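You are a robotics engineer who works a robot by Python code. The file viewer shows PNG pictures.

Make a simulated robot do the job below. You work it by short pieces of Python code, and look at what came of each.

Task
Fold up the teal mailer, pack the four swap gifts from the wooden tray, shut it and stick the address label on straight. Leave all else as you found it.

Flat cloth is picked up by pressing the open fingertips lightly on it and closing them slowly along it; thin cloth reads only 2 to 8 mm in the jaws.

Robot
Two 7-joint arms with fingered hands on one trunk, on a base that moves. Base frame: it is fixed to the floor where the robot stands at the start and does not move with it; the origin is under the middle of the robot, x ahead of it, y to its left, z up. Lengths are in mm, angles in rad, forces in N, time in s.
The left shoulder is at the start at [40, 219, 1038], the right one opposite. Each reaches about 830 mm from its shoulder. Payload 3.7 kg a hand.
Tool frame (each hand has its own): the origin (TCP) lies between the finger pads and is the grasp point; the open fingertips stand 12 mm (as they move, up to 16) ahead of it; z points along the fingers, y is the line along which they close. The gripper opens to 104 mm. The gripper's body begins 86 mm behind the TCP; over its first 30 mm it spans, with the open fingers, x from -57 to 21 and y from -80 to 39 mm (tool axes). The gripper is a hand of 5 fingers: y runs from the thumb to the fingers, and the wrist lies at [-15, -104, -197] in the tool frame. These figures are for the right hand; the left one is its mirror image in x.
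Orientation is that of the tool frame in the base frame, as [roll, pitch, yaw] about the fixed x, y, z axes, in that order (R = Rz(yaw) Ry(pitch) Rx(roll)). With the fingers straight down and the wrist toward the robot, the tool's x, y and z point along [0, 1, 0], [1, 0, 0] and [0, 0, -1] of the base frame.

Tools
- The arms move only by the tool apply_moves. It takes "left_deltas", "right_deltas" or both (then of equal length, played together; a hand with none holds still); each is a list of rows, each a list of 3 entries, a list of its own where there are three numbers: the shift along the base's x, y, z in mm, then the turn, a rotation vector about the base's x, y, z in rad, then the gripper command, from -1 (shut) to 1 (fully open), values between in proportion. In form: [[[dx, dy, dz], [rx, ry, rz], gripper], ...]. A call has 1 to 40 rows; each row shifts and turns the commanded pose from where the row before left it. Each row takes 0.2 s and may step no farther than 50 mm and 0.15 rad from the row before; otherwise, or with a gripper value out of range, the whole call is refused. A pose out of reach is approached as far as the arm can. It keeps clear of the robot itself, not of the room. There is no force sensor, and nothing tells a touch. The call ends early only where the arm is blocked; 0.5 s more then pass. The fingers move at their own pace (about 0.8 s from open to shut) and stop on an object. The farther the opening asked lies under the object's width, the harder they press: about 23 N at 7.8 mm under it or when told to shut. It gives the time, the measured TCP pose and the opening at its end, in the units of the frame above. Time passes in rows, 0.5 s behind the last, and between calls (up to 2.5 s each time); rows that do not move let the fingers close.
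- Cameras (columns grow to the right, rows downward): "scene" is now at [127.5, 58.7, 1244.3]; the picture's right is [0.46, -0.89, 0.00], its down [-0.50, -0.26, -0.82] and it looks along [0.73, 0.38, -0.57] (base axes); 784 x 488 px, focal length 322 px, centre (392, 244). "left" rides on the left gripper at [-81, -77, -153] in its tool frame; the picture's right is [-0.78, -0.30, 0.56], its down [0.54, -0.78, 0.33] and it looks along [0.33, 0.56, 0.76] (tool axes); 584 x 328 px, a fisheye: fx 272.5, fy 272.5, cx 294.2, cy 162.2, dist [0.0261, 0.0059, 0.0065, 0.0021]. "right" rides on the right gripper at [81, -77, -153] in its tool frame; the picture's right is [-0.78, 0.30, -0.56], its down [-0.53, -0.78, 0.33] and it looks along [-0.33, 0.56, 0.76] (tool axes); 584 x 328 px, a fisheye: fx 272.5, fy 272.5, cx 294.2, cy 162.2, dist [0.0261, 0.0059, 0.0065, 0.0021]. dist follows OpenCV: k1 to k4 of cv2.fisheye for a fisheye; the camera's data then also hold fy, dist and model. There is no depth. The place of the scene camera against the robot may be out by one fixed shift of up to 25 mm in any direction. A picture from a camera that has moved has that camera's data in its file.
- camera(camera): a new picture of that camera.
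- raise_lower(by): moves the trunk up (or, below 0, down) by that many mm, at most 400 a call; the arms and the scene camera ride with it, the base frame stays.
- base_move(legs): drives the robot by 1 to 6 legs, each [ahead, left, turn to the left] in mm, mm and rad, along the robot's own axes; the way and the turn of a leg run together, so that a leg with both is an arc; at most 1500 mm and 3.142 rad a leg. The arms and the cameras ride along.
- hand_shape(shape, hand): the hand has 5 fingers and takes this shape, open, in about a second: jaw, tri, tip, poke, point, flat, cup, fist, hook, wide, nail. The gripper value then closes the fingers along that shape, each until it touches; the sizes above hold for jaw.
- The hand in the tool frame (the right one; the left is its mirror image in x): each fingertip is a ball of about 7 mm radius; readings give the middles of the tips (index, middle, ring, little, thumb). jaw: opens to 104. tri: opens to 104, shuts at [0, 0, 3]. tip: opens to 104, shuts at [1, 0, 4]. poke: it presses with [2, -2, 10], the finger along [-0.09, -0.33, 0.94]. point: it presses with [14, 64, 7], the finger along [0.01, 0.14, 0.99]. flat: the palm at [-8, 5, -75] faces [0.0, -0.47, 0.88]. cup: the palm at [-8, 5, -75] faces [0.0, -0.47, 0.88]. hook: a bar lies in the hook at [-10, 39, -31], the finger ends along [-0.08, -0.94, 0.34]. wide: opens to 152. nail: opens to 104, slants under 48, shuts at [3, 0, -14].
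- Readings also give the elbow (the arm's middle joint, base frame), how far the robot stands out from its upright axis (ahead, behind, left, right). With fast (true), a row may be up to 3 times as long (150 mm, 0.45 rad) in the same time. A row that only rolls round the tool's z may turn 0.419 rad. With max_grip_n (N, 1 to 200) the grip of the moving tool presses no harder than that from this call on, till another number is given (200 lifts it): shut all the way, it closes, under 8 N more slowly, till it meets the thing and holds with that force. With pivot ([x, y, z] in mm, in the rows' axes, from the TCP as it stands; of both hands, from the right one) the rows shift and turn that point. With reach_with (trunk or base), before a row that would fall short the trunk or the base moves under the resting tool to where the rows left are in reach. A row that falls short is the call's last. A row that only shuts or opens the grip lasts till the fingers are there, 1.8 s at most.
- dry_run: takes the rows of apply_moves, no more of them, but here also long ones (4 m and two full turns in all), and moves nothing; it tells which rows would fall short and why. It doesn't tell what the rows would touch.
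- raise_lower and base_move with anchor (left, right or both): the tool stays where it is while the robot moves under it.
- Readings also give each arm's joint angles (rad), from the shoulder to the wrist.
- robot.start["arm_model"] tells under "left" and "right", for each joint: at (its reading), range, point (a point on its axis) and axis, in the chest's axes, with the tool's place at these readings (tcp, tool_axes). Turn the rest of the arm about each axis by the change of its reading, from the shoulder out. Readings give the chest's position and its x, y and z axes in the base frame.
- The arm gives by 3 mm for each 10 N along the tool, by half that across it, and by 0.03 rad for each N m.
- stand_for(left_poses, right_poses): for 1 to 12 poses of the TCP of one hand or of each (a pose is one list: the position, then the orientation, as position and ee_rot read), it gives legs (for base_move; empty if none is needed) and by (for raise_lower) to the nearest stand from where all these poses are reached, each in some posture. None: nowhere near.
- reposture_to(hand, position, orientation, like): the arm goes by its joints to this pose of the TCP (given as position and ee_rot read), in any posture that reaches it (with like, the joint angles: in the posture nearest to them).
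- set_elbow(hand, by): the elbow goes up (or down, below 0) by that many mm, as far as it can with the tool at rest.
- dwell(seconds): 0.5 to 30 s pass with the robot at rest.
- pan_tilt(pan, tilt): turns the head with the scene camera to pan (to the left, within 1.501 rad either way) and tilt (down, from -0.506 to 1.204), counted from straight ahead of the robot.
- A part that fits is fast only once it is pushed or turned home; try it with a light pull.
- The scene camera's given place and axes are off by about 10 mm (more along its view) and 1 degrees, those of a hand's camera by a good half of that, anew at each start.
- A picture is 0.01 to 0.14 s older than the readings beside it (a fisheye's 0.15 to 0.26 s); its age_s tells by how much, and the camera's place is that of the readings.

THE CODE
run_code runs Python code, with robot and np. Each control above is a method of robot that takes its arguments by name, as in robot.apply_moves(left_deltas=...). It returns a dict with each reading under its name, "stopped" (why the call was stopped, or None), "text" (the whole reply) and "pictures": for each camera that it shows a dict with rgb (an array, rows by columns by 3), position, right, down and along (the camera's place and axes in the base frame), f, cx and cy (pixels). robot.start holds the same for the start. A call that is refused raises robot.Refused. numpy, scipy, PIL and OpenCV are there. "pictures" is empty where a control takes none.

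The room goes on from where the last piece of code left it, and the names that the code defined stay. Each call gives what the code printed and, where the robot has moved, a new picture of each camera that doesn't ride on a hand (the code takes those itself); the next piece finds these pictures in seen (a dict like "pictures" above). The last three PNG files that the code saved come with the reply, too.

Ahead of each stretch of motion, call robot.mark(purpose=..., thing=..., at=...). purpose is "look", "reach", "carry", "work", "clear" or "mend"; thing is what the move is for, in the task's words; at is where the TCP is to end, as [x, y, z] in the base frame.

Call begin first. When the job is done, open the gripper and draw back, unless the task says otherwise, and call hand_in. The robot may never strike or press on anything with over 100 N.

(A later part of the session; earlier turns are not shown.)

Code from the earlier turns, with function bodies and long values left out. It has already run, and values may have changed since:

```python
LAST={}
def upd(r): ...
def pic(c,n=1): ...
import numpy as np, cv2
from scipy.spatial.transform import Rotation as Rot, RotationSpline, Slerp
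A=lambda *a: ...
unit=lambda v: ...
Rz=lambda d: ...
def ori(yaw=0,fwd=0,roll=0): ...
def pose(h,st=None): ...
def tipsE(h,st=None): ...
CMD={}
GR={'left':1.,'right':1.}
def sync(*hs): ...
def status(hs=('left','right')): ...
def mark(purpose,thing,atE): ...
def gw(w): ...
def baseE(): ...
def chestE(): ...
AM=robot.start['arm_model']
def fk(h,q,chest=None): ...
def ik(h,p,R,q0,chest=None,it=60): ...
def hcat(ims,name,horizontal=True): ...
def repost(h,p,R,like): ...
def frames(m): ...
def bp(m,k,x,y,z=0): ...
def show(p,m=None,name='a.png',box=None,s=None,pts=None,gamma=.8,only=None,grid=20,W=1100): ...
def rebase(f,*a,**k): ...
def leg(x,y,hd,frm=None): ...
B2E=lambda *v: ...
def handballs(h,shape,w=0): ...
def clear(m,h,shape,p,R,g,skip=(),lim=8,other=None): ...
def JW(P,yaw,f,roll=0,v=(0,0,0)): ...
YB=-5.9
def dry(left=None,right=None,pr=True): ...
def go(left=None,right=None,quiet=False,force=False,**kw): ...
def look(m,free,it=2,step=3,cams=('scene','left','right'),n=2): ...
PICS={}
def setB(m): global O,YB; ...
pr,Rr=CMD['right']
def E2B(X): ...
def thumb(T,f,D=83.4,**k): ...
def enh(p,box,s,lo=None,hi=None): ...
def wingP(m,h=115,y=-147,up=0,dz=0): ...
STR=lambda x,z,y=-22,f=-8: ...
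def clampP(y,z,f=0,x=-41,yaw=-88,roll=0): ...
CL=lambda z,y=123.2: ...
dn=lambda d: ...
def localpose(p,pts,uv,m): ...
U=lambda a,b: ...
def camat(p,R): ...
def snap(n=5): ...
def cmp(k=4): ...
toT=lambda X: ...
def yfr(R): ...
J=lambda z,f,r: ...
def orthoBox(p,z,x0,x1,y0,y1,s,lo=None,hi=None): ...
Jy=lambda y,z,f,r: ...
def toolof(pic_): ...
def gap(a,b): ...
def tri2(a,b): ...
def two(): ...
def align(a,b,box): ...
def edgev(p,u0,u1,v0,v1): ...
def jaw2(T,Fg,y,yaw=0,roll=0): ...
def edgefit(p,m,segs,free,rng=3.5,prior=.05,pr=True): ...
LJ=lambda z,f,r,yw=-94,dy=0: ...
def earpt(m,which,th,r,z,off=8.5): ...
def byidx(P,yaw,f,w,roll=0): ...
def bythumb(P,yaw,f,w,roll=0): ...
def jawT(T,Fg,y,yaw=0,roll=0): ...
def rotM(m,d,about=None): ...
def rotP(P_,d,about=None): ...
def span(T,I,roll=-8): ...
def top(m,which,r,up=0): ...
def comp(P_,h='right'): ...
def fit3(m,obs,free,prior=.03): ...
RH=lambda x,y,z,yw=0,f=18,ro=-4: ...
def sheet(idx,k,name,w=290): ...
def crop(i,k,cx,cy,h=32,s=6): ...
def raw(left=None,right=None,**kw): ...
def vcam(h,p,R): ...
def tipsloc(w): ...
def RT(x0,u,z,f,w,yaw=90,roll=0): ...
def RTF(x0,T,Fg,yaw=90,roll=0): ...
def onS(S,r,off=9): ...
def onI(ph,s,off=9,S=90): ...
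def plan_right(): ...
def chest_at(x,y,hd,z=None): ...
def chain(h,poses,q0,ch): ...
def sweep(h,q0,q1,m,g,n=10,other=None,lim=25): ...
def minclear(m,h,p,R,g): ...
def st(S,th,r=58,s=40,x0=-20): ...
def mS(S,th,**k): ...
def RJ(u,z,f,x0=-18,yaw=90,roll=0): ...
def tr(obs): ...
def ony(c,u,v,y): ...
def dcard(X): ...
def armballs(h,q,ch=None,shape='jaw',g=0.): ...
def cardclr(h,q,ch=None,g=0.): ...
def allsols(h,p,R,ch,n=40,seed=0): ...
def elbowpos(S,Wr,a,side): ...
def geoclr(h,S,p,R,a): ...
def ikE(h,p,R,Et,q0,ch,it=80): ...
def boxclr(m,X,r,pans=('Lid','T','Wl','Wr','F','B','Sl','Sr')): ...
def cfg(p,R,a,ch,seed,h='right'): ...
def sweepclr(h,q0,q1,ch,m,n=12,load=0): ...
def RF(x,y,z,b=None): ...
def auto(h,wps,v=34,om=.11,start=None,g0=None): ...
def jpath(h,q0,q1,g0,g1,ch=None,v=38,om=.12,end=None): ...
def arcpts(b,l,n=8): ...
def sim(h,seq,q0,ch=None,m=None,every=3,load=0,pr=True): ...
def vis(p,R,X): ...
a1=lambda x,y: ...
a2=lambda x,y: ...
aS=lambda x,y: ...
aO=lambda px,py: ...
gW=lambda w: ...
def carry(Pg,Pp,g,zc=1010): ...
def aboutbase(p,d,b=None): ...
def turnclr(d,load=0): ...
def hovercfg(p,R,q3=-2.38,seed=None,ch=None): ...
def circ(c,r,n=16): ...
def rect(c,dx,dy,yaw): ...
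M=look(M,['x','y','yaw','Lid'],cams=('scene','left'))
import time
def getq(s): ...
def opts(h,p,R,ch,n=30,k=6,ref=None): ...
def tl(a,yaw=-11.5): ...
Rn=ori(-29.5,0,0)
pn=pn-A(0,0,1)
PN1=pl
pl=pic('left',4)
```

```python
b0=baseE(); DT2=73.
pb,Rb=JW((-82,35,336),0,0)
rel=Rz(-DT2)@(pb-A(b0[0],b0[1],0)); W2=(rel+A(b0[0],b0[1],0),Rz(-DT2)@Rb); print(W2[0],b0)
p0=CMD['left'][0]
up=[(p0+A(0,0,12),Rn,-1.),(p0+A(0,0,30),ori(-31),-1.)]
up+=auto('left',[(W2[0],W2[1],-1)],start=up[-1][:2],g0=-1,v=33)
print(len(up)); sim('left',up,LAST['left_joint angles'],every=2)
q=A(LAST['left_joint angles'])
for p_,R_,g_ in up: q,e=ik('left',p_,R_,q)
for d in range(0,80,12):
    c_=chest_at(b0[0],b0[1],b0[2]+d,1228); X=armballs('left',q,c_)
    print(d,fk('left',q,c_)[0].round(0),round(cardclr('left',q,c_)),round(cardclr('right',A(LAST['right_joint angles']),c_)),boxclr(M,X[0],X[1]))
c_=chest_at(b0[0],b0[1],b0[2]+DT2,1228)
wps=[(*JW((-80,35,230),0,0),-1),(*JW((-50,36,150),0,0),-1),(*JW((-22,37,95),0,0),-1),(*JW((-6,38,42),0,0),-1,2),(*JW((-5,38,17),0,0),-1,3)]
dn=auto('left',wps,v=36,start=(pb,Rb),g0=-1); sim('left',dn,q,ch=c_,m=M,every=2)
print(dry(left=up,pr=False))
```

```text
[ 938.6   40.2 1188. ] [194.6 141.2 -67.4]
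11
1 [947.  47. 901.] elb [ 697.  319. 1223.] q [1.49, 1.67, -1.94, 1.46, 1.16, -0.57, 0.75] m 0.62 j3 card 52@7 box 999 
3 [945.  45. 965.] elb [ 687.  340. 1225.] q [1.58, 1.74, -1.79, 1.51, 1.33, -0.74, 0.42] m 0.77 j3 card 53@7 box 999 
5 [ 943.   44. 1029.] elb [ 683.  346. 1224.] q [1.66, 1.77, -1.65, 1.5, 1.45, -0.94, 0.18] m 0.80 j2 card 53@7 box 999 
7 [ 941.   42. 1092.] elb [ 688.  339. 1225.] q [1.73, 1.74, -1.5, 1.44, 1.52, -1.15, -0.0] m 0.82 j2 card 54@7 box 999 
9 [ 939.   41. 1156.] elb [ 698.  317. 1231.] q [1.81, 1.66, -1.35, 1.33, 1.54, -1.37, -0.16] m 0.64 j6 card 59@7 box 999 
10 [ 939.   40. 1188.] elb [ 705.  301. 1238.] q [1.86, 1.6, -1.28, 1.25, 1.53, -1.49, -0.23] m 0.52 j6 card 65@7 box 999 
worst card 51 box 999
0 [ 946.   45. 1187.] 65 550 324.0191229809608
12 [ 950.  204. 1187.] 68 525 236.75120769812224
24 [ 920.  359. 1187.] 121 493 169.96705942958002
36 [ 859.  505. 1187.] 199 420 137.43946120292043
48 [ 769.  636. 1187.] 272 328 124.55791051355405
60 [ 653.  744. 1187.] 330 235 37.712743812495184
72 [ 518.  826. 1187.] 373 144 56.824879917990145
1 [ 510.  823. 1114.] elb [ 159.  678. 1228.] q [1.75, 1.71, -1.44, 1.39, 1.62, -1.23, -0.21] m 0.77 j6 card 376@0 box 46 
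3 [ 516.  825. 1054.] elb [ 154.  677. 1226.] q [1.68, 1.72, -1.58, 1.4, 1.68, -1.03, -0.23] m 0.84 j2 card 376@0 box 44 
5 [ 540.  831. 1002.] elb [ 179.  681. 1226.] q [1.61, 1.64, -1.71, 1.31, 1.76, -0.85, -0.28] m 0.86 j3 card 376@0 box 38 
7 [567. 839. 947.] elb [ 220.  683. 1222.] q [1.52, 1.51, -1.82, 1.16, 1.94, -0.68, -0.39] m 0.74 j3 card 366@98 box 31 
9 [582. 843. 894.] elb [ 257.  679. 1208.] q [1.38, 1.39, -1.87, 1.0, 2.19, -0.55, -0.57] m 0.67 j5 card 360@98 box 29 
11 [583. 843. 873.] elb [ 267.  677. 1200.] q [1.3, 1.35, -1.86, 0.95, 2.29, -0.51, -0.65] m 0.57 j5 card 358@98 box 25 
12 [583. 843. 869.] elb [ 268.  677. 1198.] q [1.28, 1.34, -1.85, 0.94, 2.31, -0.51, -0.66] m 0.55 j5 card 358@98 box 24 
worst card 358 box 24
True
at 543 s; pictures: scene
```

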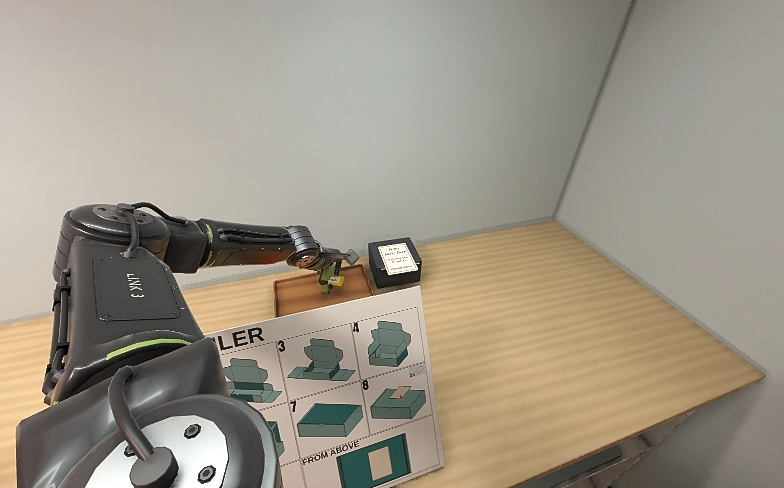

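```python
mark('carry','brads box',B2E(-5,38,17))
go(left=up,max_grip_n=4,force=True)
assert LAST['left_gripper_width']>25,'lost'
rebase(robot.base_move,legs=[[0,0,float(np.radians(DT2))]])
print(LAST['left_gripper_width'],E2B(pose('left')[0]))
assert LAST['left_gripper_width']>25,'lost'
wps=[(*JW((-80,35,230),0,0),-1),(*JW((-50,36,150),0,0),-1),(*JW((-22,37,95),0,0),-1),(*JW((-7,38,44),0,0),-1,2),(*JW((-6,38,21),0,0),-1,2)]
dn=auto('left',wps,v=36)
go(left=dn)
print(E2B(pose('left')[0]),LAST['left_fingertips'])
pl=pic('left',2); show(pl,None,'a.png',pts=tipsE('left'),box=(180,60,460,320),gamma=.7)
```

```text
left at [ 940.5   41.6 1188.7] err [1.9 1.4 0.7] rot err [-0.1 -0.2  0.1] w 32.2 elbow [ 705.  301. 1238.] q [1.9, 1.6, -1.32, 1.25, 1.52, -1.49, -0.24]
None [191.9 141.5   5.4] 1229.2
32.0 [-84.5  42.3 335.6]
left at [581.6 842.8 874. ] err [-0.5 -0.4  1. ] rot err [ 0.  -0.   0.2] w 32.1 elbow [ 263.  673. 1200.] q [1.28, 1.35, -1.84, 0.94, 2.28, -0.51, -0.64]
[-6.6 37.7 22. ] [[-0.7, 21.6, -14.1], [9.3, -2.4, -55.7], [25.3, -4.8, -63.1], [37.2, -5.8, -67.6], [-1.1, -24.2, -15.2]]
a.png box (180, 60, 460, 320) s 3.4
at 552 s; pictures: scene, a.png
```

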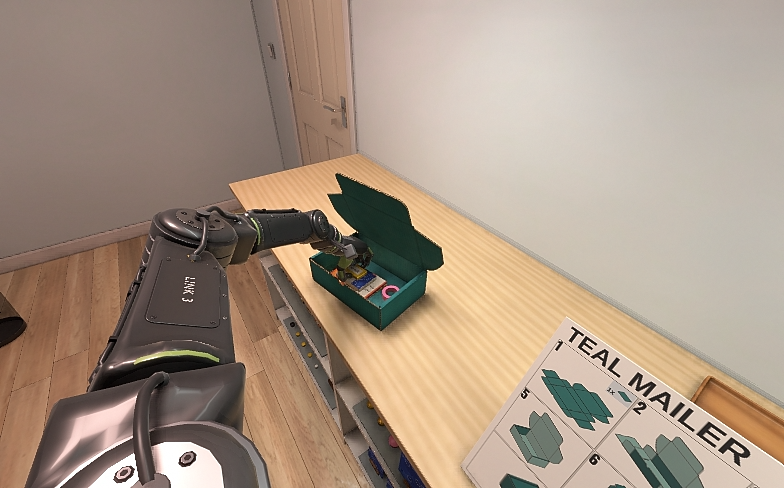

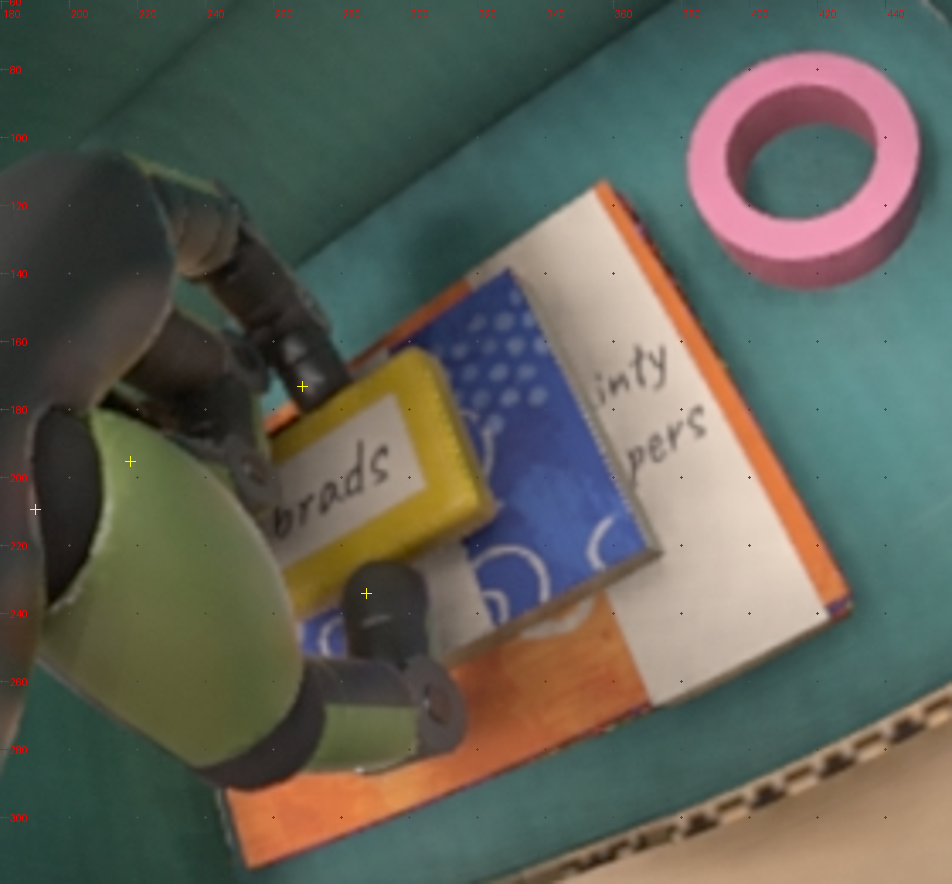

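```python
R0=JW((0,0,0),0,0)[1]
seq=[(B2E(-6,38,17.5),R0,-1.),(B2E(-6,38,15.5),R0,-1.),(B2E(-6,38,15.5),R0,gw(38)),(B2E(-6,38,16.5),R0,gw(44)),(B2E(-6,38,19),R0,gw(44))]
mark('carry','brads box',B2E(-6,38,15.5))
go(left=seq[:2],quiet=True); print(E2B(pose('left')[0]))
mark('clear','brads box',B2E(-90,45,210))
s=seq[2:]+auto('left',[(*JW((-7,38,44),0,0),gw(44),2),(*JW((-24,38,98),0,0),gw(44)),(*JW((-54,40,155),0,0),gw(44)),(*JW((-90,45,210),0,0),gw(44))],start=seq[-1][:2],g0=gw(44),v=38)
sim('left',s,LAST['left_joint angles'],m=M,every=30)
go(left=s)
M=look(M,['x','y','yaw','Lid'],cams=('scene','left'))
show(PICS['left'],M,'a.png',box=(200,0,560,328),only=['base','Lid','T','F'])
```

```text
[-5.8 36.4 17.9]
10 [ 499.  831. 1062.] elb [ 144.  672. 1225.] q [1.74, 1.76, -1.6, 1.38, 1.69, -1.07, -0.28] m 0.81 j2 card 380@0 box 57 
worst card 357 box 15
left at [ 500.6  831.4 1063.4] err [1.9 0.3 1.4] rot err [ 0.1 -0.1  0.2] w 43.8 elbow [ 146.  673. 1220.] q [1.76, 1.76, -1.61, 1.4, 1.66, -1.08, -0.26]
{'x': 597.2, 'y': 809.0, 'yaw': 11.9, 'Lid': 22.9}
a.png box (200, 0, 560, 328) s 2.7
at 557 s; pictures: scene, a.png
```

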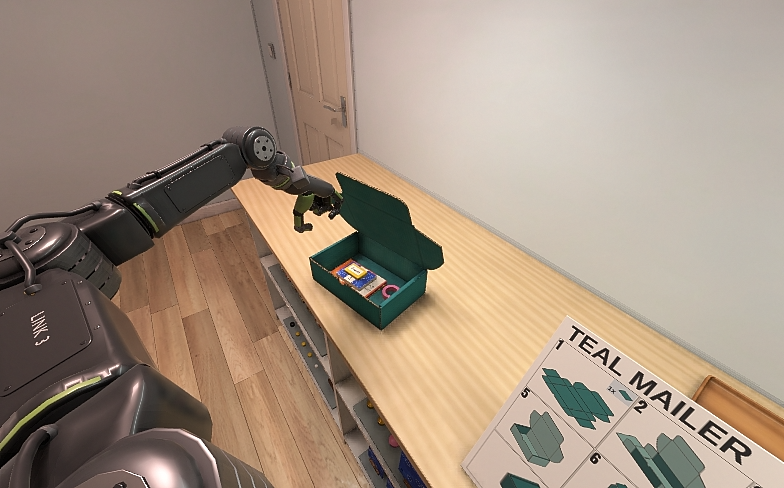

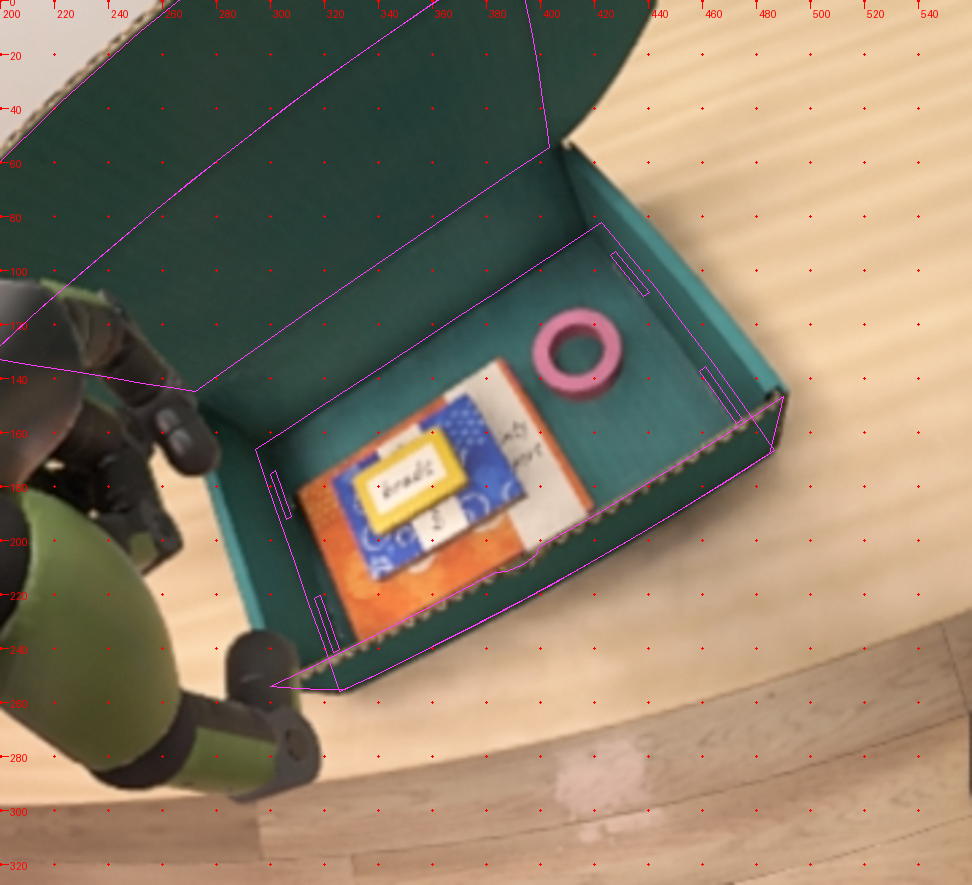

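```python
print({k:v for k,v in M.items()})
_hb=handballs
def handballs(h,shape,w=0):
    if shape!='tri': return _hb(h,shape,w)
    K=A([(5,27,-77),(-13,29,-77),(-30,26,-80),(-46,20,-84)]); B=[]
    def seg(a,b,r0,r1,n,part):
        for t in np.linspace(0,1,n): B.append((*(A(a)+(A(b)-A(a))*t),r0+(r1-r0)*t,part))
    for i,x in enumerate((9,-9)):
        T=A(x,7+w/2,4); dip=T+A(-.2*(x-K[i][0]),16-10*w/104,-17-4*w/104); pip=(T*.47+K[i]*.53)+A(0,21-5*w/104,4)
        seg(T,dip,7,8.5,4,i); seg(dip,pip,8.5,9,4,i); seg(pip,K[i],9,10,5,i)
    for i,T in ((2,A(-25,-6,-57)),(3,A(-36,-8,-63))):
        pip=A(K[i][0]*.8+T[0]*.2,22-4*(i-2),-38-6*(i-2)); dip=A(T[0],0,-34-6*(i-2)); seg(K[i],pip,9,9,4,i); seg(pip,dip,9,8.5,3,i); seg(dip,T,8.5,7,3,i)
    t=A(0,-8-w/2,3); ip=t+A(0,-17+10*w/104,-19-5*w/104); m_=A(0,-34-w*.24,-46); seg(t,ip,7,10,4,4); seg(ip,m_,10,11,4,4); seg(m_+A(0,-2,-8),(0,-42-w*.08,-88),15,18,5,4)
    for x in(2,-17,-38): seg((x,18,-84),(x*.6-7,-30,-112),17,22,4,5)
    seg((-15,-52,-132),(-15,-72,-155),35,35,2,6); B.append((-15,-104,-197,52,6)); B.append((81,-77,-153,26,7)); B.append((50,-85,-165,10,7))
    B=np.array(B)
    if h=='left': B[:,0]*=-1
    return B
def rotv(a,d): return Rot.from_rotvec(unit(a)*np.radians(d)).as_matrix()
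def wingpose(m,h,d=114,hh=47,delta=55,psi=0,lead=0,back=0):
    "pinch on the lid wing: thumb on the inner face"
    s=1 if h=='left' else -1; k='Wl' if s>0 else 'Wr'; R,t=frames(m)[k]
    ed,eh,n=R[:,0],R[:,1]*s,R[:,2]; P=t+R@A(157+d,s*(114.5+hh),-1)
    z=-(np.cos(np.radians(delta))*eh+np.sin(np.radians(delta))*ed); y=-n; x=np.cross(y,z)
    Q=rotv(ed*s,lead)@rotv(x,-psi)@np.c_[x,y,z]
    return P-Q[:,2]*(3+back),Q
def tuckpose(m,f,b=47,y=0,back=0):
    P=bp(m,'T',316.5+b,y,-1); Q=ori(m['yaw'],f); return P-Q[:,2]*(3+back),Q
setB(M)
def MM(phi=None,**k):
    m=dict(M,**k)
    if phi is not None: m['Lid']=180-m['B']-phi
    return m
stages=[(78,0,20),(78,35,20),(76,70,-5),(75,96,-22),(58,96,-22),(40,96,-22)]
for phi,th,psi in stages:
    m=MM(phi,Wl=th,Wr=th,T=60); l=wingpose(m,'left',psi=psi); r=wingpose(m,'right',psi=psi)
    Rl=Rz(-YB)@l[1]
    print(phi,th,E2B(l[0]).round(0),'z',Rl[:,2].round(2),'y',Rl[:,1].round(2),'wr',E2B(l[0]+l[1]@A(15,-104,-197)).round(0),clear(m,'left','tri',*l,-1,skip=['Wl'],other=('right','tri',*r,-1),lim=20),clear(m,'right','tri',*r,-1,skip=['Wr'],lim=20))
```

```text
{'x': 597.2, 'y': 809.0, 'z': 852, 'yaw': 11.9, 'pitch': 0, 'roll': 0, 'F': 88, 'B': 88.0, 'Lid': 22.9, 'T': 0, 'eFl': 90, 'eBl': 90, 'Wl': 0, 'Sl': 90, 'Pl': 78, 'Il': 102, 'eFr': 90, 'eBr': 90, 'Wr': 0, 'Sr': 90, 'Pr': 78, 'Ir': 102}
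78 0 [ 60. 163. 189.] z [ 0.5 -0.5 -0.7] y [0.9 0.2 0.5] wr [-125.  261.  266.] [] []
78 35 [ 33. 154. 183.] z [ 0.7 -0.2 -0.6] y [0.6 0.7 0.4] wr [-178.  140.  255.] [] []
76 70 [ 12. 132. 177.] z [ 0.7 -0.3 -0.7] y [0.4 0.9 0. ] wr [-174.   96.  296.] [] []
75 96 [  7. 112. 175.] z [ 0.8 -0.3 -0.6] y [ 0.2  0.9 -0.3] wr [-169.   74.  307.] [] []
58 96 [-19. 112. 148.] z [ 0.9 -0.3 -0.3] y [ 0.3  0.9 -0.2] wr [-226.   74.  223.] [] []
40 96 [-36. 112. 113.] z [ 0.9 -0.3 -0.1] y [ 0.3  0.9 -0.1] wr [-256.   74.  120.] ['F-little -2', 'eFl-little -4', 'Sl-little -7', 'Pl-little -7', 'Il-little -6'] ['F-little -2', 'eFr-little -4', 'Sr-little -7', 'Pr-little -7', 'Ir-little -6']
at 557 s; pictures: none, as the robot has not moved
```

```python
DL=68
stages=[(78,0,15),(78,15,15),(78,35,12),(77,55,0),(76,75,-14),(75,96,-26),(66,96,-26),(58,96,-26),(50,96,-26),(42,96,-26)]
for phi,th,psi in stages[::3]:
    m=MM(phi,Wl=th,Wr=th,T=60); l=wingpose(m,'left',psi=psi,delta=DL); r=wingpose(m,'right',psi=psi,delta=DL); Rl=Rz(-YB)@l[1]
    print(phi,th,E2B(l[0]).round(0),'z',Rl[:,2].round(2),'y',Rl[:,1].round(2),'wr',E2B(l[0]+l[1]@A(15,-104,-197)).round(0),clear(m,'left','tri',*l,-1,skip=['Wl'],other=('right','tri',*r,-1),lim=20))
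PL=[wingpose(MM(phi,Wl=th,Wr=th,T=60),'left',psi=psi,delta=DL) for phi,th,psi in stages]
lo,hi=np.array(AM['left']['range']).T; print(np.round(np.c_[lo,hi].T,2))
t0=time.time()
for D in (500,580,650):
  for cz in (1228,1120,1020):
    b=B2E(-D,0,0); ch=chest_at(b[0],b[1],YB,cz); out=[]
    for s in allsols('left',*PL[0],ch,n=12):
        q=getq(s); Q=[]
        for p_,R_ in PL:
            q,e=ik('left',p_,R_,q,ch); Q.append(q)
            if e>.01: break
        else:
            Q=np.array(Q); out.append((round(float(np.minimum(Q-lo,hi-Q).min()),2),round(float(np.abs(Q[:,5]).min()),2),round(float(np.abs(np.diff(Q,axis=0)).max()),2),Q[0].round(1).tolist(),Q[-1].round(1).tolist(),E2B(fk('left',Q[5],ch)[2][3]).round(0).tolist()))
    out.sort(key=lambda o:-min(o[0],.5)-min(o[1],.5)+o[2]*.5)
    print(D,cz); [print('   ',o) for o in out[:2]]
print(time.time()-t0)
```

```text
78 0 [ 60. 163. 190.] z [ 0.4 -0.4 -0.8] y [0.9 0.1 0.4] wr [-118.  238.  301.] []
77 55 [ 20. 143. 181.] z [ 0.5 -0.2 -0.8] y [0.6 0.8 0.1] wr [-148.  108.  323.] []
66 96 [ -7. 112. 162.] z [ 0.7 -0.4 -0.6] y [ 0.2  0.9 -0.3] wr [-177.   95.  307.] ['T-thumb 5']
42 96 [-35. 112. 118.] z [ 0.9 -0.4 -0.3] y [ 0.3  0.9 -0.2] wr [-248.   95.  181.] ['F-little 8', 'T-thumb 5', 'eFl-little 10', 'Sl-little 6', 'Pl-little 6', 'Il-little 9']
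[[-1.1 -0.4 -2.6  0.  -2.9 -2.  -3. ]
 [ 3.   2.6  2.6  2.5  2.9  2.   3. ]]
500 1228
    (0.02, 0.84, 0.43, [0.4, 0.4, -0.2, 2.1, 0.4, -1.2, 0.6], [-0.3, -0.3, -0.3, 2.2, -0.8, -0.8, 2.0], [-321.0, 100.0, 117.0])
    (0.02, 0.9, 0.55, [0.9, 0.9, -1.0, 2.1, 0.3, -0.9, 1.4], [0.5, 0.6, -1.2, 2.2, -0.5, -1.7, 3.0], [-207.0, 360.0, 242.0])
500 1120
    (0.08, 0.62, 0.35, [2.4, 0.8, -2.5, 2.1, -2.7, 0.6, -0.9], [2.0, 0.2, -2.4, 2.4, -2.6, 1.7, 1.0], [-235.0, 347.0, 457.0])
    (0.02, 1.08, 0.45, [1.2, 0.9, -1.0, 2.1, -2.5, 1.1, -1.9], [1.6, 0.5, -2.0, 2.4, -2.8, 2.0, 0.6], [-179.0, 372.0, 258.0])
500 1020
    (0.04, 0.95, 0.38, [2.0, 1.0, -1.6, 2.0, -2.2, 1.0, -1.7], [1.8, 0.6, -1.8, 2.4, -2.5, 2.0, 0.4], [-196.0, 371.0, 268.0])
    (0.02, 1.21, 0.4, [1.5, 0.9, -1.0, 2.0, -2.2, 1.2, -1.9], [1.8, 0.6, -1.7, 2.4, -2.6, 2.0, 0.4], [-186.0, 366.0, 246.0])
580 1228
    (0.09, 0.86, 0.36, [0.8, 0.7, -0.8, 1.7, 0.5, -0.9, 1.0], [0.2, 0.2, -0.7, 2.0, -0.6, -1.3, 2.5], [-318.0, 216.0, 148.0])
    (0.02, 0.82, 0.44, [0.6, -0.1, 0.2, 1.7, 0.2, -1.2, -0.0], [-0.0, -0.4, -0.2, 2.0, -0.7, -0.8, 1.9], [-354.0, 103.0, 147.0])
580 1120
    (0.02, 0.96, 0.4, [1.3, 0.8, -1.0, 1.8, 0.7, -1.0, 1.1], [0.9, 0.5, -1.1, 2.1, -0.2, -1.7, 2.9], [-246.0, 326.0, 202.0])
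    (0.02, 0.96, 0.55, [1.3, 0.8, -1.0, 1.8, -2.4, 1.0, -2.0], [1.7, 0.5, -2.0, 2.1, -2.8, 1.7, 0.5], [-246.0, 326.0, 202.0])
580 1020
    (0.33, 0.57, 0.41, [2.3, 0.7, -2.1, 1.7, -2.0, 0.6, -1.7], [2.1, 0.5, -2.1, 2.2, -2.5, 1.6, 0.5], [-295.0, 342.0, 334.0])
    (0.02, 1.07, 0.38, [1.5, 0.8, -1.1, 1.7, -2.2, 1.1, -2.1], [1.4, 0.6, -1.4, 2.2, -2.8, 1.9, -0.1], [-241.0, 328.0, 201.0])
650 1228
    (0.27, 0.73, 0.39, [1.0, 0.6, -0.8, 1.4, 0.6, -0.7, 0.9], [0.4, 0.1, -0.6, 1.7, -0.6, -1.1, 2.5], [-354.0, 212.0, 186.0])
    (0.02, 0.78, 0.46, [0.8, -0.1, 0.2, 1.4, 0.2, -1.0, -0.0], [0.2, -0.4, -0.1, 1.7, -0.7, -0.8, 1.9], [-383.0, 105.0, 185.0])
650 1120
    (0.02, 1.11, 0.39, [1.0, -0.1, 0.1, 1.4, 0.2, -1.3, 0.1], [0.4, -0.4, -0.1, 1.9, -0.7, -1.1, 1.8], [-344.0, 105.0, 137.0])
    (0.02, 0.63, 0.4, [1.6, 0.7, -1.6, 1.4, 0.9, -0.6, 1.2], [1.1, 0.5, -1.3, 1.9, -0.0, -1.6, 3.0], [-306.0, 316.0, 251.0])
650 1020
    (0.08, 0.85, 0.44, [1.7, 0.6, -1.3, 1.3, 1.0, -0.9, 1.0], [1.3, 0.5, -1.2, 1.9, 0.2, -1.7, 2.9], [-302.0, 295.0, 208.0])
    (0.02, 0.95, 0.42, [1.6, 0.6, -1.1, 1.3, -2.2, 0.9, -2.3], [1.5, 0.6, -1.4, 1.9, -2.8, 1.6, -0.1], [-295.0, 275.0, 176.0])
6.252062082290649
at 557 s; pictures: none, as the robot has not moved
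```

```python
t0=time.time()
for DL,pe,d_,h_ in ((64,-34,110,48),(58,-34,114,47)):
  stages=[(78,0,15),(78,15,15),(78,35,10),(77,55,-5),(76,75,-20),(75,96,pe),(66,96,pe),(58,96,pe),(50,96,pe),(43,96,pe)]
  kw=dict(delta=DL,d=d_,hh=h_)
  for phi,th,psi in stages[5::4]:
    m=MM(phi,Wl=th,Wr=th,T=60); l=wingpose(m,'left',psi=psi,**kw); r=wingpose(m,'right',psi=psi,**kw); Rl=Rz(-YB)@l[1]
    print(phi,th,E2B(l[0]).round(0),'z',Rl[:,2].round(2),'wr',E2B(l[0]+l[1]@A(15,-104,-197)).round(0),clear(m,'left','tri',*l,-1,skip=['Wl'],other=('right','tri',*r,-1),lim=20))
  PL=[wingpose(MM(phi,Wl=th,Wr=th,T=60),'left',psi=psi,**kw) for phi,th,psi in stages]
  for D in (600,640,680):
    b=B2E(-D,0,0); ch=chest_at(b[0],b[1],YB,1228); out=[]
    for s in allsols('left',*PL[0],ch,n=16):
        q=getq(s); Q=[]
        for p_,R_ in PL:
            q,e=ik('left',p_,R_,q,ch); Q.append(q)
            if e>.01: break
        else:
            Q=np.array(Q); out.append((round(float(np.minimum(Q-lo,hi-Q).min()),2),round(float(np.abs(Q[:,5]).min()),2),round(float(np.abs(np.diff(Q,axis=0)).max()),2),Q[0].round(1).tolist(),Q[-1].round(1).tolist(),E2B(fk('left',Q[5],ch)[2][3]).round(0).tolist()))
    out.sort(key=lambda o:-min(o[0],.5)-min(o[1],.4)+o[2]*.5)
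    print(D); [print('   ',o) for o in out[:2]]
print(time.time()-t0)
```

```text
75 96 [  8. 112. 171.] z [ 0.6 -0.5 -0.6] wr [-151.  124.  328.] ['T-thumb 16']
43 96 [-31. 112. 116.] z [ 0.8 -0.5 -0.2] wr [-249.  124.  165.] ['F-little 9', 'T-thumb 16', 'eFl-little 8', 'Sl-little 4', 'Pl-little 4', 'Il-little 7']
600
    (0.28, 0.73, 0.37, [0.9, 0.7, -0.8, 1.6, 0.5, -0.7, 1.0], [0.2, 0.2, -0.6, 1.9, -0.5, -1.0, 2.5], [-344.0, 247.0, 144.0])
    (0.02, 0.66, 0.43, [0.6, -0.2, 0.3, 1.6, 0.3, -1.2, -0.1], [0.0, -0.4, -0.0, 1.9, -0.4, -0.7, 1.7], [-378.0, 105.0, 143.0])
640
    (0.37, 0.66, 0.42, [1.0, 0.6, -0.9, 1.4, 0.6, -0.7, 0.9], [0.3, 0.2, -0.5, 1.8, -0.5, -0.9, 2.5], [-364.0, 241.0, 164.0])
    (0.02, 0.63, 0.44, [0.7, -0.1, 0.2, 1.4, 0.3, -1.1, -0.0], [0.2, -0.4, 0.0, 1.8, -0.4, -0.6, 1.7], [-393.0, 106.0, 163.0])
680
    (0.46, 0.58, 0.5, [1.1, 0.5, -0.9, 1.2, 0.7, -0.6, 0.8], [0.4, 0.2, -0.5, 1.6, -0.5, -0.9, 2.5], [-384.0, 233.0, 187.0])
    (0.02, 0.59, 0.46, [0.9, -0.1, 0.2, 1.2, 0.3, -0.9, -0.1], [0.3, -0.4, 0.1, 1.6, -0.4, -0.6, 1.7], [-409.0, 108.0, 189.0])
75 96 [  7. 112. 175.] z [ 0.7 -0.5 -0.6] wr [-167.  122.  315.] []
43 96 [-34. 112. 119.] z [ 0.8 -0.5 -0.1] wr [-255.  122.  146.] ['F-little 9', 'eFl-little 8', 'Sl-little 4', 'Pl-little 3', 'Il-little 6']
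600
    (0.36, 0.63, 0.43, [0.9, 0.7, -0.9, 1.6, 0.6, -0.6, 1.1], [0.2, 0.2, -0.6, 1.9, -0.7, -0.9, 2.6], [-356.0, 255.0, 134.0])
640
    (0.43, 0.56, 0.49, [1.0, 0.6, -0.9, 1.4, 0.7, -0.6, 1.0], [0.3, 0.2, -0.5, 1.7, -0.7, -0.8, 2.6], [-376.0, 246.0, 151.0])
680
    (0.43, 0.49, 0.6, [1.1, 0.5, -1.0, 1.2, 0.9, -0.5, 0.8], [0.4, 0.1, -0.5, 1.6, -0.7, -0.8, 2.6], [-396.0, 237.0, 172.0])
8.50504446029663
at 557 s; pictures: none, as the robot has not moved
```

```python
b=B2E(-630,0,0); l=leg(b[0],b[1],YB); print(b,np.round(l,2)); P_=arcpts(baseE(),l); 
q=A(LAST['left_joint angles']); qr=A(LAST['right_joint angles']); pl_=pose('left')
for x_,y_,h_ in P_:
    c_=chest_at(x_,y_,h_,1228); q,e=ik('left',*pl_,q,c_)
    print(round(x_),round(y_),np.round(q,2).tolist(),'%.3f'%e,fk('left',q,c_)[2][3].round(0),round(cardclr('right',qr,c_)),fk('right',qr,c_)[0].round(0))
```

```text
[-19.3 679.1 852. ] [-128.3  563.4    0.1]
169 210 [1.73, 1.75, -1.6, 1.66, 1.53, -1.05, 0.03] 0.000 [ 115.  744. 1223.] 107 [ 605.  -79. 1235.]
145 278 [1.71, 1.68, -1.6, 1.86, 1.4, -1.06, 0.32] 0.001 [ 104.  815. 1227.] 114 [ 586.   -4. 1235.]
120 346 [1.71, 1.56, -1.6, 1.99, 1.27, -1.11, 0.59] 0.001 [ 111.  888. 1232.] 128 [ 565.   70. 1235.]
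94 413 [1.7, 1.37, -1.6, 2.07, 1.17, -1.18, 0.85] 0.001 [ 134.  954. 1239.] 145 [ 543.  144. 1235.]
67 480 [1.7, 1.15, -1.61, 2.08, 1.1, -1.27, 1.06] 0.001 [ 168. 1007. 1247.] 164 [ 520.  217. 1235.]
39 547 [1.69, 0.91, -1.61, 2.02, 1.06, -1.34, 1.22] 0.000 [ 203. 1044. 1254.] 184 [ 495.  290. 1235.]
10 613 [1.69, 0.66, -1.61, 1.9, 1.04, -1.39, 1.33] 0.001 [ 230. 1064. 1259.] 206 [ 470.  363. 1235.]
-19 679 [1.68, 0.41, -1.61, 1.72, 1.04, -1.42, 1.38] 0.001 [ 243. 1073. 1261.] 235 [ 444.  435. 1235.]
at 557 s; pictures: none, as the robot has not moved
```

```python
mark('reach','teal mailer lid',pose('left')[0])
r=upd(robot.base_move(legs=[l],anchor='left')); print(r['stopped'],baseE()); sync()
upd(robot.pan_tilt(pan=0.0,tilt=0.72))
status(); print(chestE()[0],E2B(pose('left')[0]))
M=look(M,['x','y','yaw','Lid'],cams=('scene','left'))
show(PICS['scene'],M,'a.png',only=['base','Lid','T','F','Wl','Wr','Pl','Pr'])
```

```text
None [-16.6 684.7  12. ]
left at [ 498.   836.3 1062.7] err [0.2 0.4 0. ] rot err [ 0.1 -0.1 -0. ] w 43.8 elbow [ 239. 1074. 1261.] q [1.67, 0.42, -1.6, 1.73, 1.03, -1.42, 1.37]
right at [ 441.2  436.1 1235.8] err [0.1 0.3 0.1] rot err [-0.1 -0.1 -0.3] w 44.9 elbow [  42.  168. 1295.] q [1.02, 1.98, -1.21, 2.12, 0.78, 0.69, 0.89]
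[ -19.3  681.3 1231. ] [-91.4  47.2 210.7]
{'x': 595.8, 'y': 808.1, 'yaw': 12.4, 'Lid': 22.6}
a.png box (295, 162, 517, 342) s 4.9
at 570 s; pictures: scene, a.png
```

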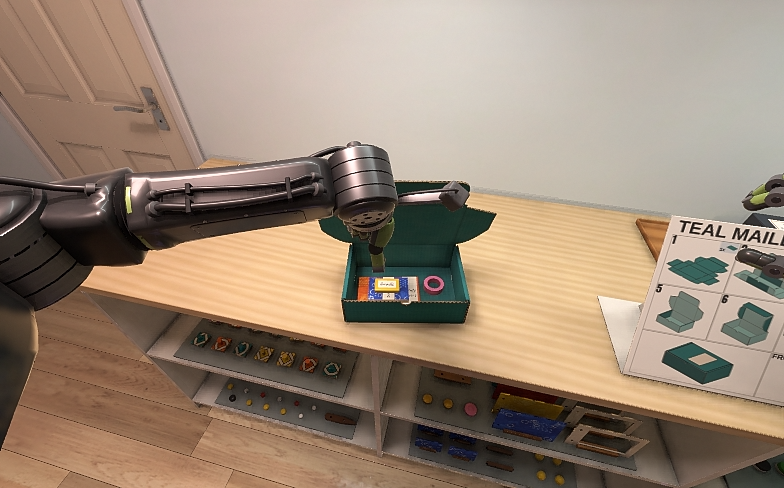

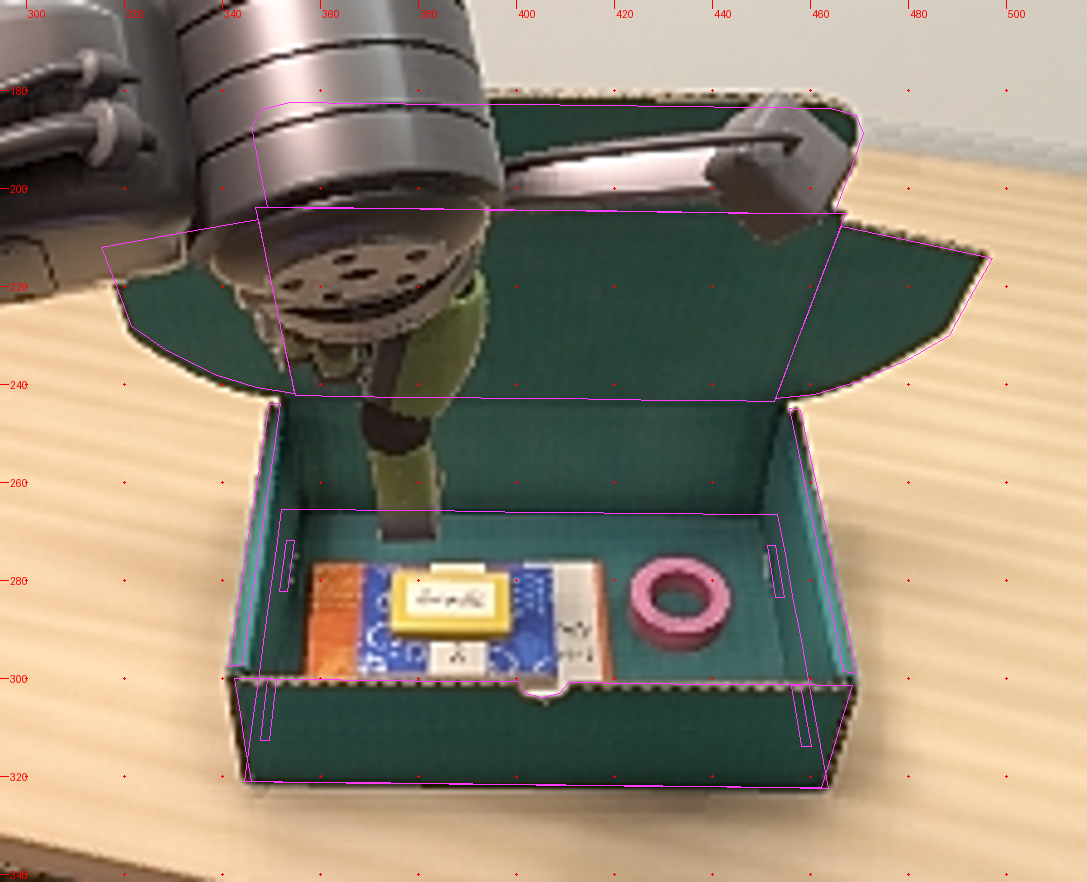

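```python
setB(M); ch=chestE(); ql=A(LAST['left_joint angles']); qr=A(LAST['right_joint angles'])
YT=-4
g0p=tuckpose(M,34,y=YT); g1p=tuckpose(M,34,y=YT,back=48)
app=auto('left',[(*JW((-72,25,285),0,15),gw(50)),(g1p[0],g1p[1],gw(36),2),(g0p[0],g0p[1],gw(30),3)],g0=1.)
for p_,R_,g_ in app: print(E2B(p_).round(0),clear(M,'left','tri',p_,R_,g_,lim=14))
q=sim('left',app,ql,m=M,every=3)
def buckle(th,lean=0,b=47):
    "lid angle that keeps the pinch on a line through the lid hinge, leaning forward by lean"
    a=np.degrees(np.arctan2(b*np.sin(np.radians(th)),159.5+b*np.cos(np.radians(th))))
    return MM(90+a-lean,T=th)
fold=[(10,0,42),(0,0,50),(0,12,56),(0,25,60),(2,45,64),(8,70,70),(16,95,78),(22,120,92)]
S=[]
for lean,th,f in fold:
    m=buckle(th,lean); P_=tuckpose(m,f,y=YT); S.append((*P_,-1))
    print(lean,th,f,'L',round(m['Lid'],1),'psi',round(f-(m['Lid']-2+th)),E2B(P_[0]).round(0),clear(m,'left','tri',*P_,-1,skip=['T'],lim=20))
sim('left',auto('left',S,start=g0p,g0=-1),q,every=2)
Rr=(B2E(-35,-205,255),wingpose(MM(78),'right',delta=63,psi=15)[1])
o=opts('right',*Rr,ch,ref=qr,k=5)
```

```text
[-86.  40. 242.] []
[-80.  32. 268.] []
[-72.  25. 285.] []
[-60.  17. 295.] []
[-45.   8. 304.] []
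[-29.   1. 309.] []
[-16.  -4. 311.] []
[ -6.  -6. 306.] []
[  3.  -6. 292.] []
[ 11.  -4. 272.] ['T-ring 10']
2 [ 520.  817. 1137.] elb [ 241. 1063. 1292.] q [1.77, 0.39, -1.59, 1.79, 0.87, -1.45, 1.46] m 0.56 j6 card 416@98 box 38 
5 [ 567.  802. 1161.] elb [ 253. 1041. 1292.] q [1.77, 0.31, -1.65, 1.72, 0.6, -1.4, 1.55] m 0.61 j6 card 387@98 box 26 
8 [ 600.  803. 1144.] elb [ 261. 1030. 1275.] q [1.72, 0.27, -1.7, 1.62, 0.46, -1.32, 1.59] m 0.67 j2 card 363@98 box 15 
9 [ 607.  806. 1124.] elb [ 263. 1029. 1264.] q [1.68, 0.26, -1.72, 1.6, 0.42, -1.29, 1.61] m 0.66 j2 card 357@98 box 12 
worst card 357 box 12
10 0 42 L 12.0 psi 32 [ 47.  -4. 281.] []
0 0 50 L 2.0 psi 50 [ 83.  -4. 284.] []
0 12 56 L -0.7 psi 47 [ 83.  -4. 283.] []
0 25 60 L -3.6 psi 41 [ 82.  -4. 280.] []
2 45 64 L -5.8 psi 27 [ 75.  -4. 273.] []
8 70 70 L -4.1 psi 6 [ 57.  -4. 257.] []
16 95 78 L 1.2 psi -16 [ 36.  -4. 233.] []
22 120 92 L 7.3 psi -33 [ 27.  -4. 208.] []
Traceback (most recent call last):
  File "code349", line 16, in <module>
    sim('left',auto('left',S,start=g0p,g0=-1),q,every=2)
    ~~~^^^^^^^^^^^^^^^^^^^^^^^^^^^^^^^^^^^^^^^^^^^^^^^^^
  File "code266", line 2, in sim
    q=A(q0); lo,hi=np.array(AM[h]['range']).T; worst=[999,999]
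ValueError: setting an array element with a sequence. The requested array has an inhomogeneous shape after 1 dimensions. The detected shape was (2,) + inhomogeneous part.
at 570 s; pictures: none, as the robot has not moved
```

```python
print(q)
q=q[0]
sim('left',auto('left',S,start=g0p,g0=-1),q,every=2)
Rr=(B2E(-35,-205,255),wingpose(MM(78),'right',delta=63,psi=15)[1])
o=opts('right',*Rr,ch,ref=qr,k=6)
```

```text
(array([ 1.7,  0.3, -1.7,  1.6,  0.4, -1.3,  1.6]), [np.float64(357.4010777206661), np.float64(11.734277497266326)])
1 [ 643.  814. 1133.] elb [ 268. 1021. 1255.] q [1.66, 0.23, -1.76, 1.49, 0.25, -1.22, 1.68] m 0.63 j2 card 348@98 box 999 
3 [ 678.  822. 1136.] elb [ 273. 1008. 1240.] q [1.61, 0.19, -1.79, 1.34, 0.05, -1.14, 1.77] m 0.59 j2 card 339@98 box 999 
5 [ 677.  822. 1132.] elb [ 274. 1005. 1220.] q [1.55, 0.18, -1.85, 1.34, -0.2, -1.21, 1.92] m 0.58 j2 card 334@98 box 999 
7 [ 652.  816. 1109.] elb [ 273. 1002. 1190.] q [1.46, 0.17, -1.93, 1.37, -0.45, -1.38, 2.05] m 0.57 j2 card 326@98 box 999 
9 [ 632.  812. 1085.] elb [ 271.  992. 1163.] q [1.38, 0.14, -2.0, 1.32, -0.62, -1.52, 2.14] m 0.49 j6 card 319@98 box 999 
11 [ 625.  810. 1067.] elb [ 268.  970. 1133.] q [1.29, 0.07, -2.06, 1.15, -0.78, -1.62, 2.26] m 0.39 j6 card 313@98 box 999 
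12 [ 623.  810. 1060.] elb [ 266.  956. 1119.] q [1.24, 0.02, -2.09, 1.03, -0.84, -1.65, 2.32] m 0.36 j6 card 311@98 box 999 
worst card 311 box 999
    (156, 0.6, [0.91, 0.98, -0.78, 1.91, 0.73, -0.82, 1.09], [275.0, 258.0, 1126.0])
    (156, 0.6, [0.77, 0.87, -0.55, 1.91, 0.73, -0.92, 0.94], [273.0, 278.0, 1089.0])
    (156, 0.6, [1.54, 1.11, -1.6, 1.91, 0.62, -0.59, 1.52], [280.0, 238.0, 1225.0])
    (156, 0.6, [0.68, 0.75, -0.38, 1.91, 0.71, -1.02, 0.81], [271.0, 304.0, 1057.0])
    (156, 0.52, [1.9, 1.07, -2.05, 1.91, 0.47, -0.49, 1.83], [283.0, 245.0, 1275.0])
    (156, 0.44, [0.99, 1.02, -0.88, 1.91, -2.42, 0.78, -2.0], [276.0, 252.0, 1141.0])
at 570 s; pictures: none, as the robot has not moved
```

```python
qR,e=ik('right',*Rr,A([0.85,0.93,-0.68,1.91,0.73,-0.86,1.02]),ch)
print(np.round(qR,2),e,sweepclr('right',qr,qR,ch,M))
for t in np.linspace(0,1,6):
    q_=qr+(qR-qr)*t; P_=fk('right',q_,ch); print(P_[0].round(0),P_[2][3].round(0),round(cardclr('right',q_,ch,1.)))
print(clear(M,'right','tri',*Rr,1.,lim=40,other=('left','tri',*g0p,0)))
```

```text
[ 0.8  0.9 -0.7  1.9  0.7 -0.9  1. ] 4.071318463315579e-05 ([145, 77, 198], 'tilt 65', [[511.0, 476.0, 1203.0], [564.0, 519.0, 1173.0], [597.0, 560.0, 1142.0]])
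[ 441.  435. 1237.] [  44.  163. 1293.] 230
[ 498.  468. 1210.] [ 102.  159. 1262.] 187
[ 545.  502. 1185.] [ 156.  169. 1227.] 170
[ 580.  536. 1161.] [ 204.  190. 1188.] 149
[ 601.  569. 1135.] [ 244.  223. 1149.] 146
[ 606.  600. 1107.] [ 274.  266. 1110.] 156
[]
at 570 s; pictures: none, as the robot has not moved
```

```python
mark('reach','teal mailer lid wing',Rr[0])
upd(robot.hand_shape(shape='tri',hand='right')); GR['right']=1.
repost('right',*Rr,qR)
mark('reach','teal mailer tuck flap',g0p[0])
upd(robot.hand_shape(shape='tri',hand='left')); GR['left']=1.
app=auto('left',[(*JW((-72,25,285),0,15),gw(50)),(g1p[0],g1p[1],gw(38),2)],g0=1.)
go(left=app,right=[(*Rr,gw(104-9*(k+1))) for k in range(7)],max_grip_n=200)
M=look(M,['x','y','yaw','Lid'])
show(PICS['left'],M,'a.png',box=(100,0,584,328),only=['base','Lid','T','F','Wl','Wr'],pts=tipsE('left'))
show(PICS['right'],M,'b.png',box=(0,0,584,328),only=['base','Lid','T','F','Wl','Wr'],pts=np.vstack([tipsE('left'),tipsE('right')]))
```

```text
None
right at [ 605.6  600.1 1107.9] err [-0.  -0.3  0.9] rot err [ 0.   0.2 -0.2] w 98.5 elbow [ 274.  255. 1134.] q [0.95, 1.0, -0.82, 1.92, 0.74, -0.8, 1.11]
left at [ 579.4  800.7 1163.7] err [-1.5 -0.   0.3] rot err [0.  0.1 0.2] w 36.7 elbow [ 252. 1040. 1285.] q [1.75, 0.29, -1.66, 1.71, 0.49, -1.4, 1.58]
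right at [ 606.4  600.9 1106.2] err [ 0.7  0.5 -0.8] rot err [-0.   0.1 -0.1] w 40.3 elbow [ 272.  257. 1137.] q [0.94, 1.0, -0.82, 1.92, 0.73, -0.8, 1.11]
{'x': 595.8, 'y': 809.3, 'yaw': 12.9, 'Lid': 22.6}
a.png box (100, 0, 584, 328) s 2.3
b.png box (0, 0, 584, 328) s 1.9
at 578 s; pictures: scene, a.png, b.png
```

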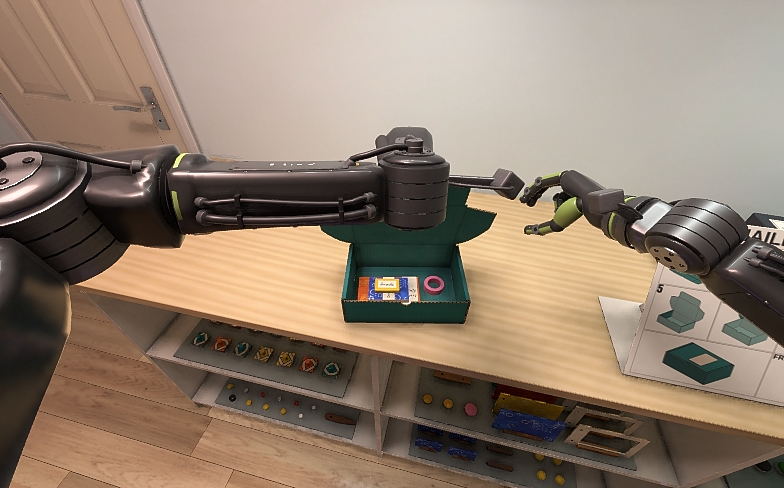

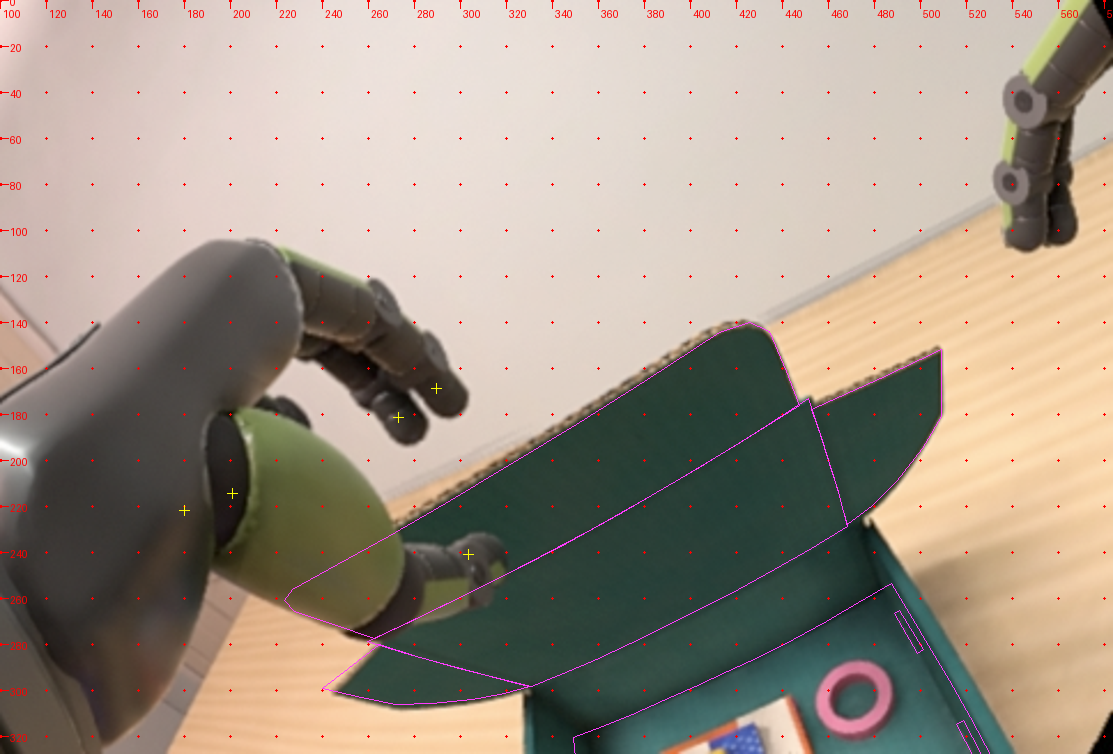

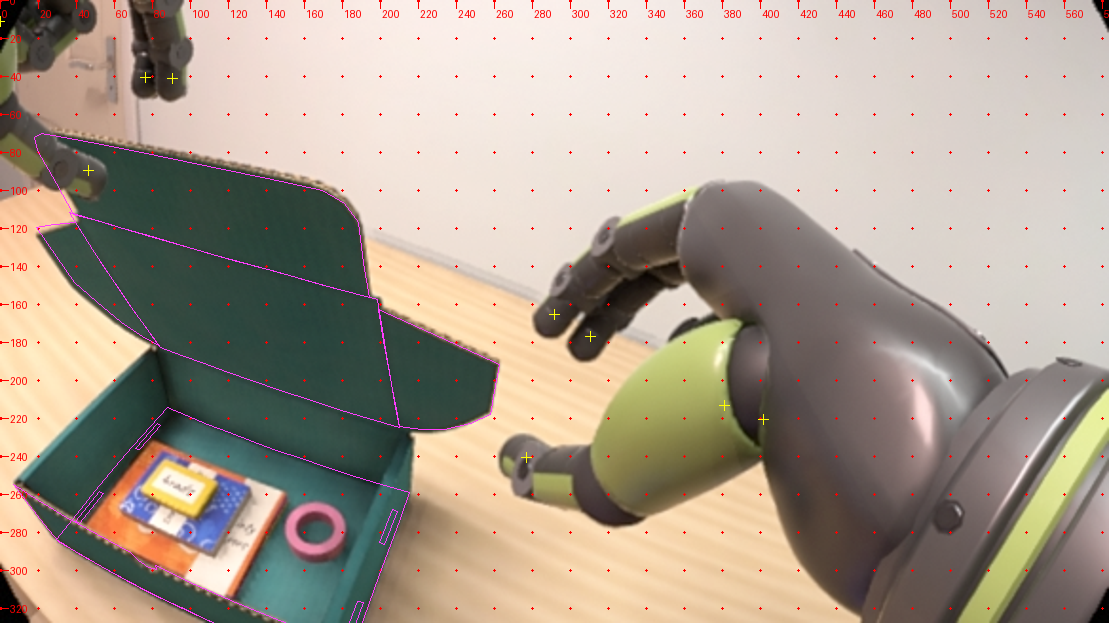

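```python
setB(M)
g0p=tuckpose(M,34,y=YT)
mark('reach','teal mailer tuck flap',g0p[0])
s=auto('left',[(g0p[0],g0p[1],gw(28),3)]); s+=[(g0p[0],g0p[1],gw(10)),(g0p[0],g0p[1],-1.)]
go(left=s,max_grip_n=200)
print(LAST['left_fingertips'])
def tp(lean,th,f,dz=0): P_=tuckpose(buckle(th,lean),f,y=YT); return (P_[0]-A(0,0,dz),P_[1],-1)
S=[tp(12,0,37,0),tp(3,0,42,.5),tp(0,8,48,2),tp(0,18,53,3)+(2,),tp(0,28,58,4)+(2,)]
mark('work','teal mailer tuck flap',S[-1][0])
go(left=auto('left',S,v=22))
print(LAST['left_fingertips'],E2B(pose('left')[0]))
M1=look(buckle(20,0),['x','y','yaw','Lid','T'],cams=('scene','left','right'))
show(PICS['left'],M1,'a.png',box=(100,0,584,328),only=['base','Lid','T','F','Wl','Wr'],pts=tipsE('left'))
show(PICS['right'],M1,'b.png',box=(0,0,400,328),only=['base','Lid','T','F','Wl','Wr'],pts=np.vstack([tipsE('left'),tipsE('right')]))
```

```text
left at [ 606.6  808.1 1122.2] err [-0.6  0.3 -1.4] rot err [ 0.   0.1 -0.5] w 5.8 elbow [ 261. 1037. 1261.] q [1.68, 0.26, -1.71, 1.6, 0.42, -1.31, 1.6]
[[-8.0, 7.7, 2.5], [9.3, 8.0, 3.1], [25.0, -7.1, -59.9], [35.9, -7.5, -67.2], [0.2, -5.2, 1.5]]
left at [ 678.1  824.4 1128.6] err [0.9 0.5 1. ] rot err [0.  0.1 0.1] w 4.9 elbow [ 272. 1006. 1223.] q [1.57, 0.18, -1.85, 1.34, -0.13, -1.22, 1.89]
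[[-7.2, 7.2, 2.6], [9.3, 8.0, 3.1], [24.6, -4.5, -66.7], [37.1, -6.2, -69.7], [-0.5, -4.3, 1.0]] [ 83.6  -3.7 276.6]
{'x': 674.5, 'y': 826.0, 'yaw': 16.1, 'Lid': 20.3, 'T': 7.4}
a.png box (100, 0, 584, 328) s 2.3
b.png box (0, 0, 400, 328) s 2.7
at 583 s; pictures: scene, a.png, b.png
```

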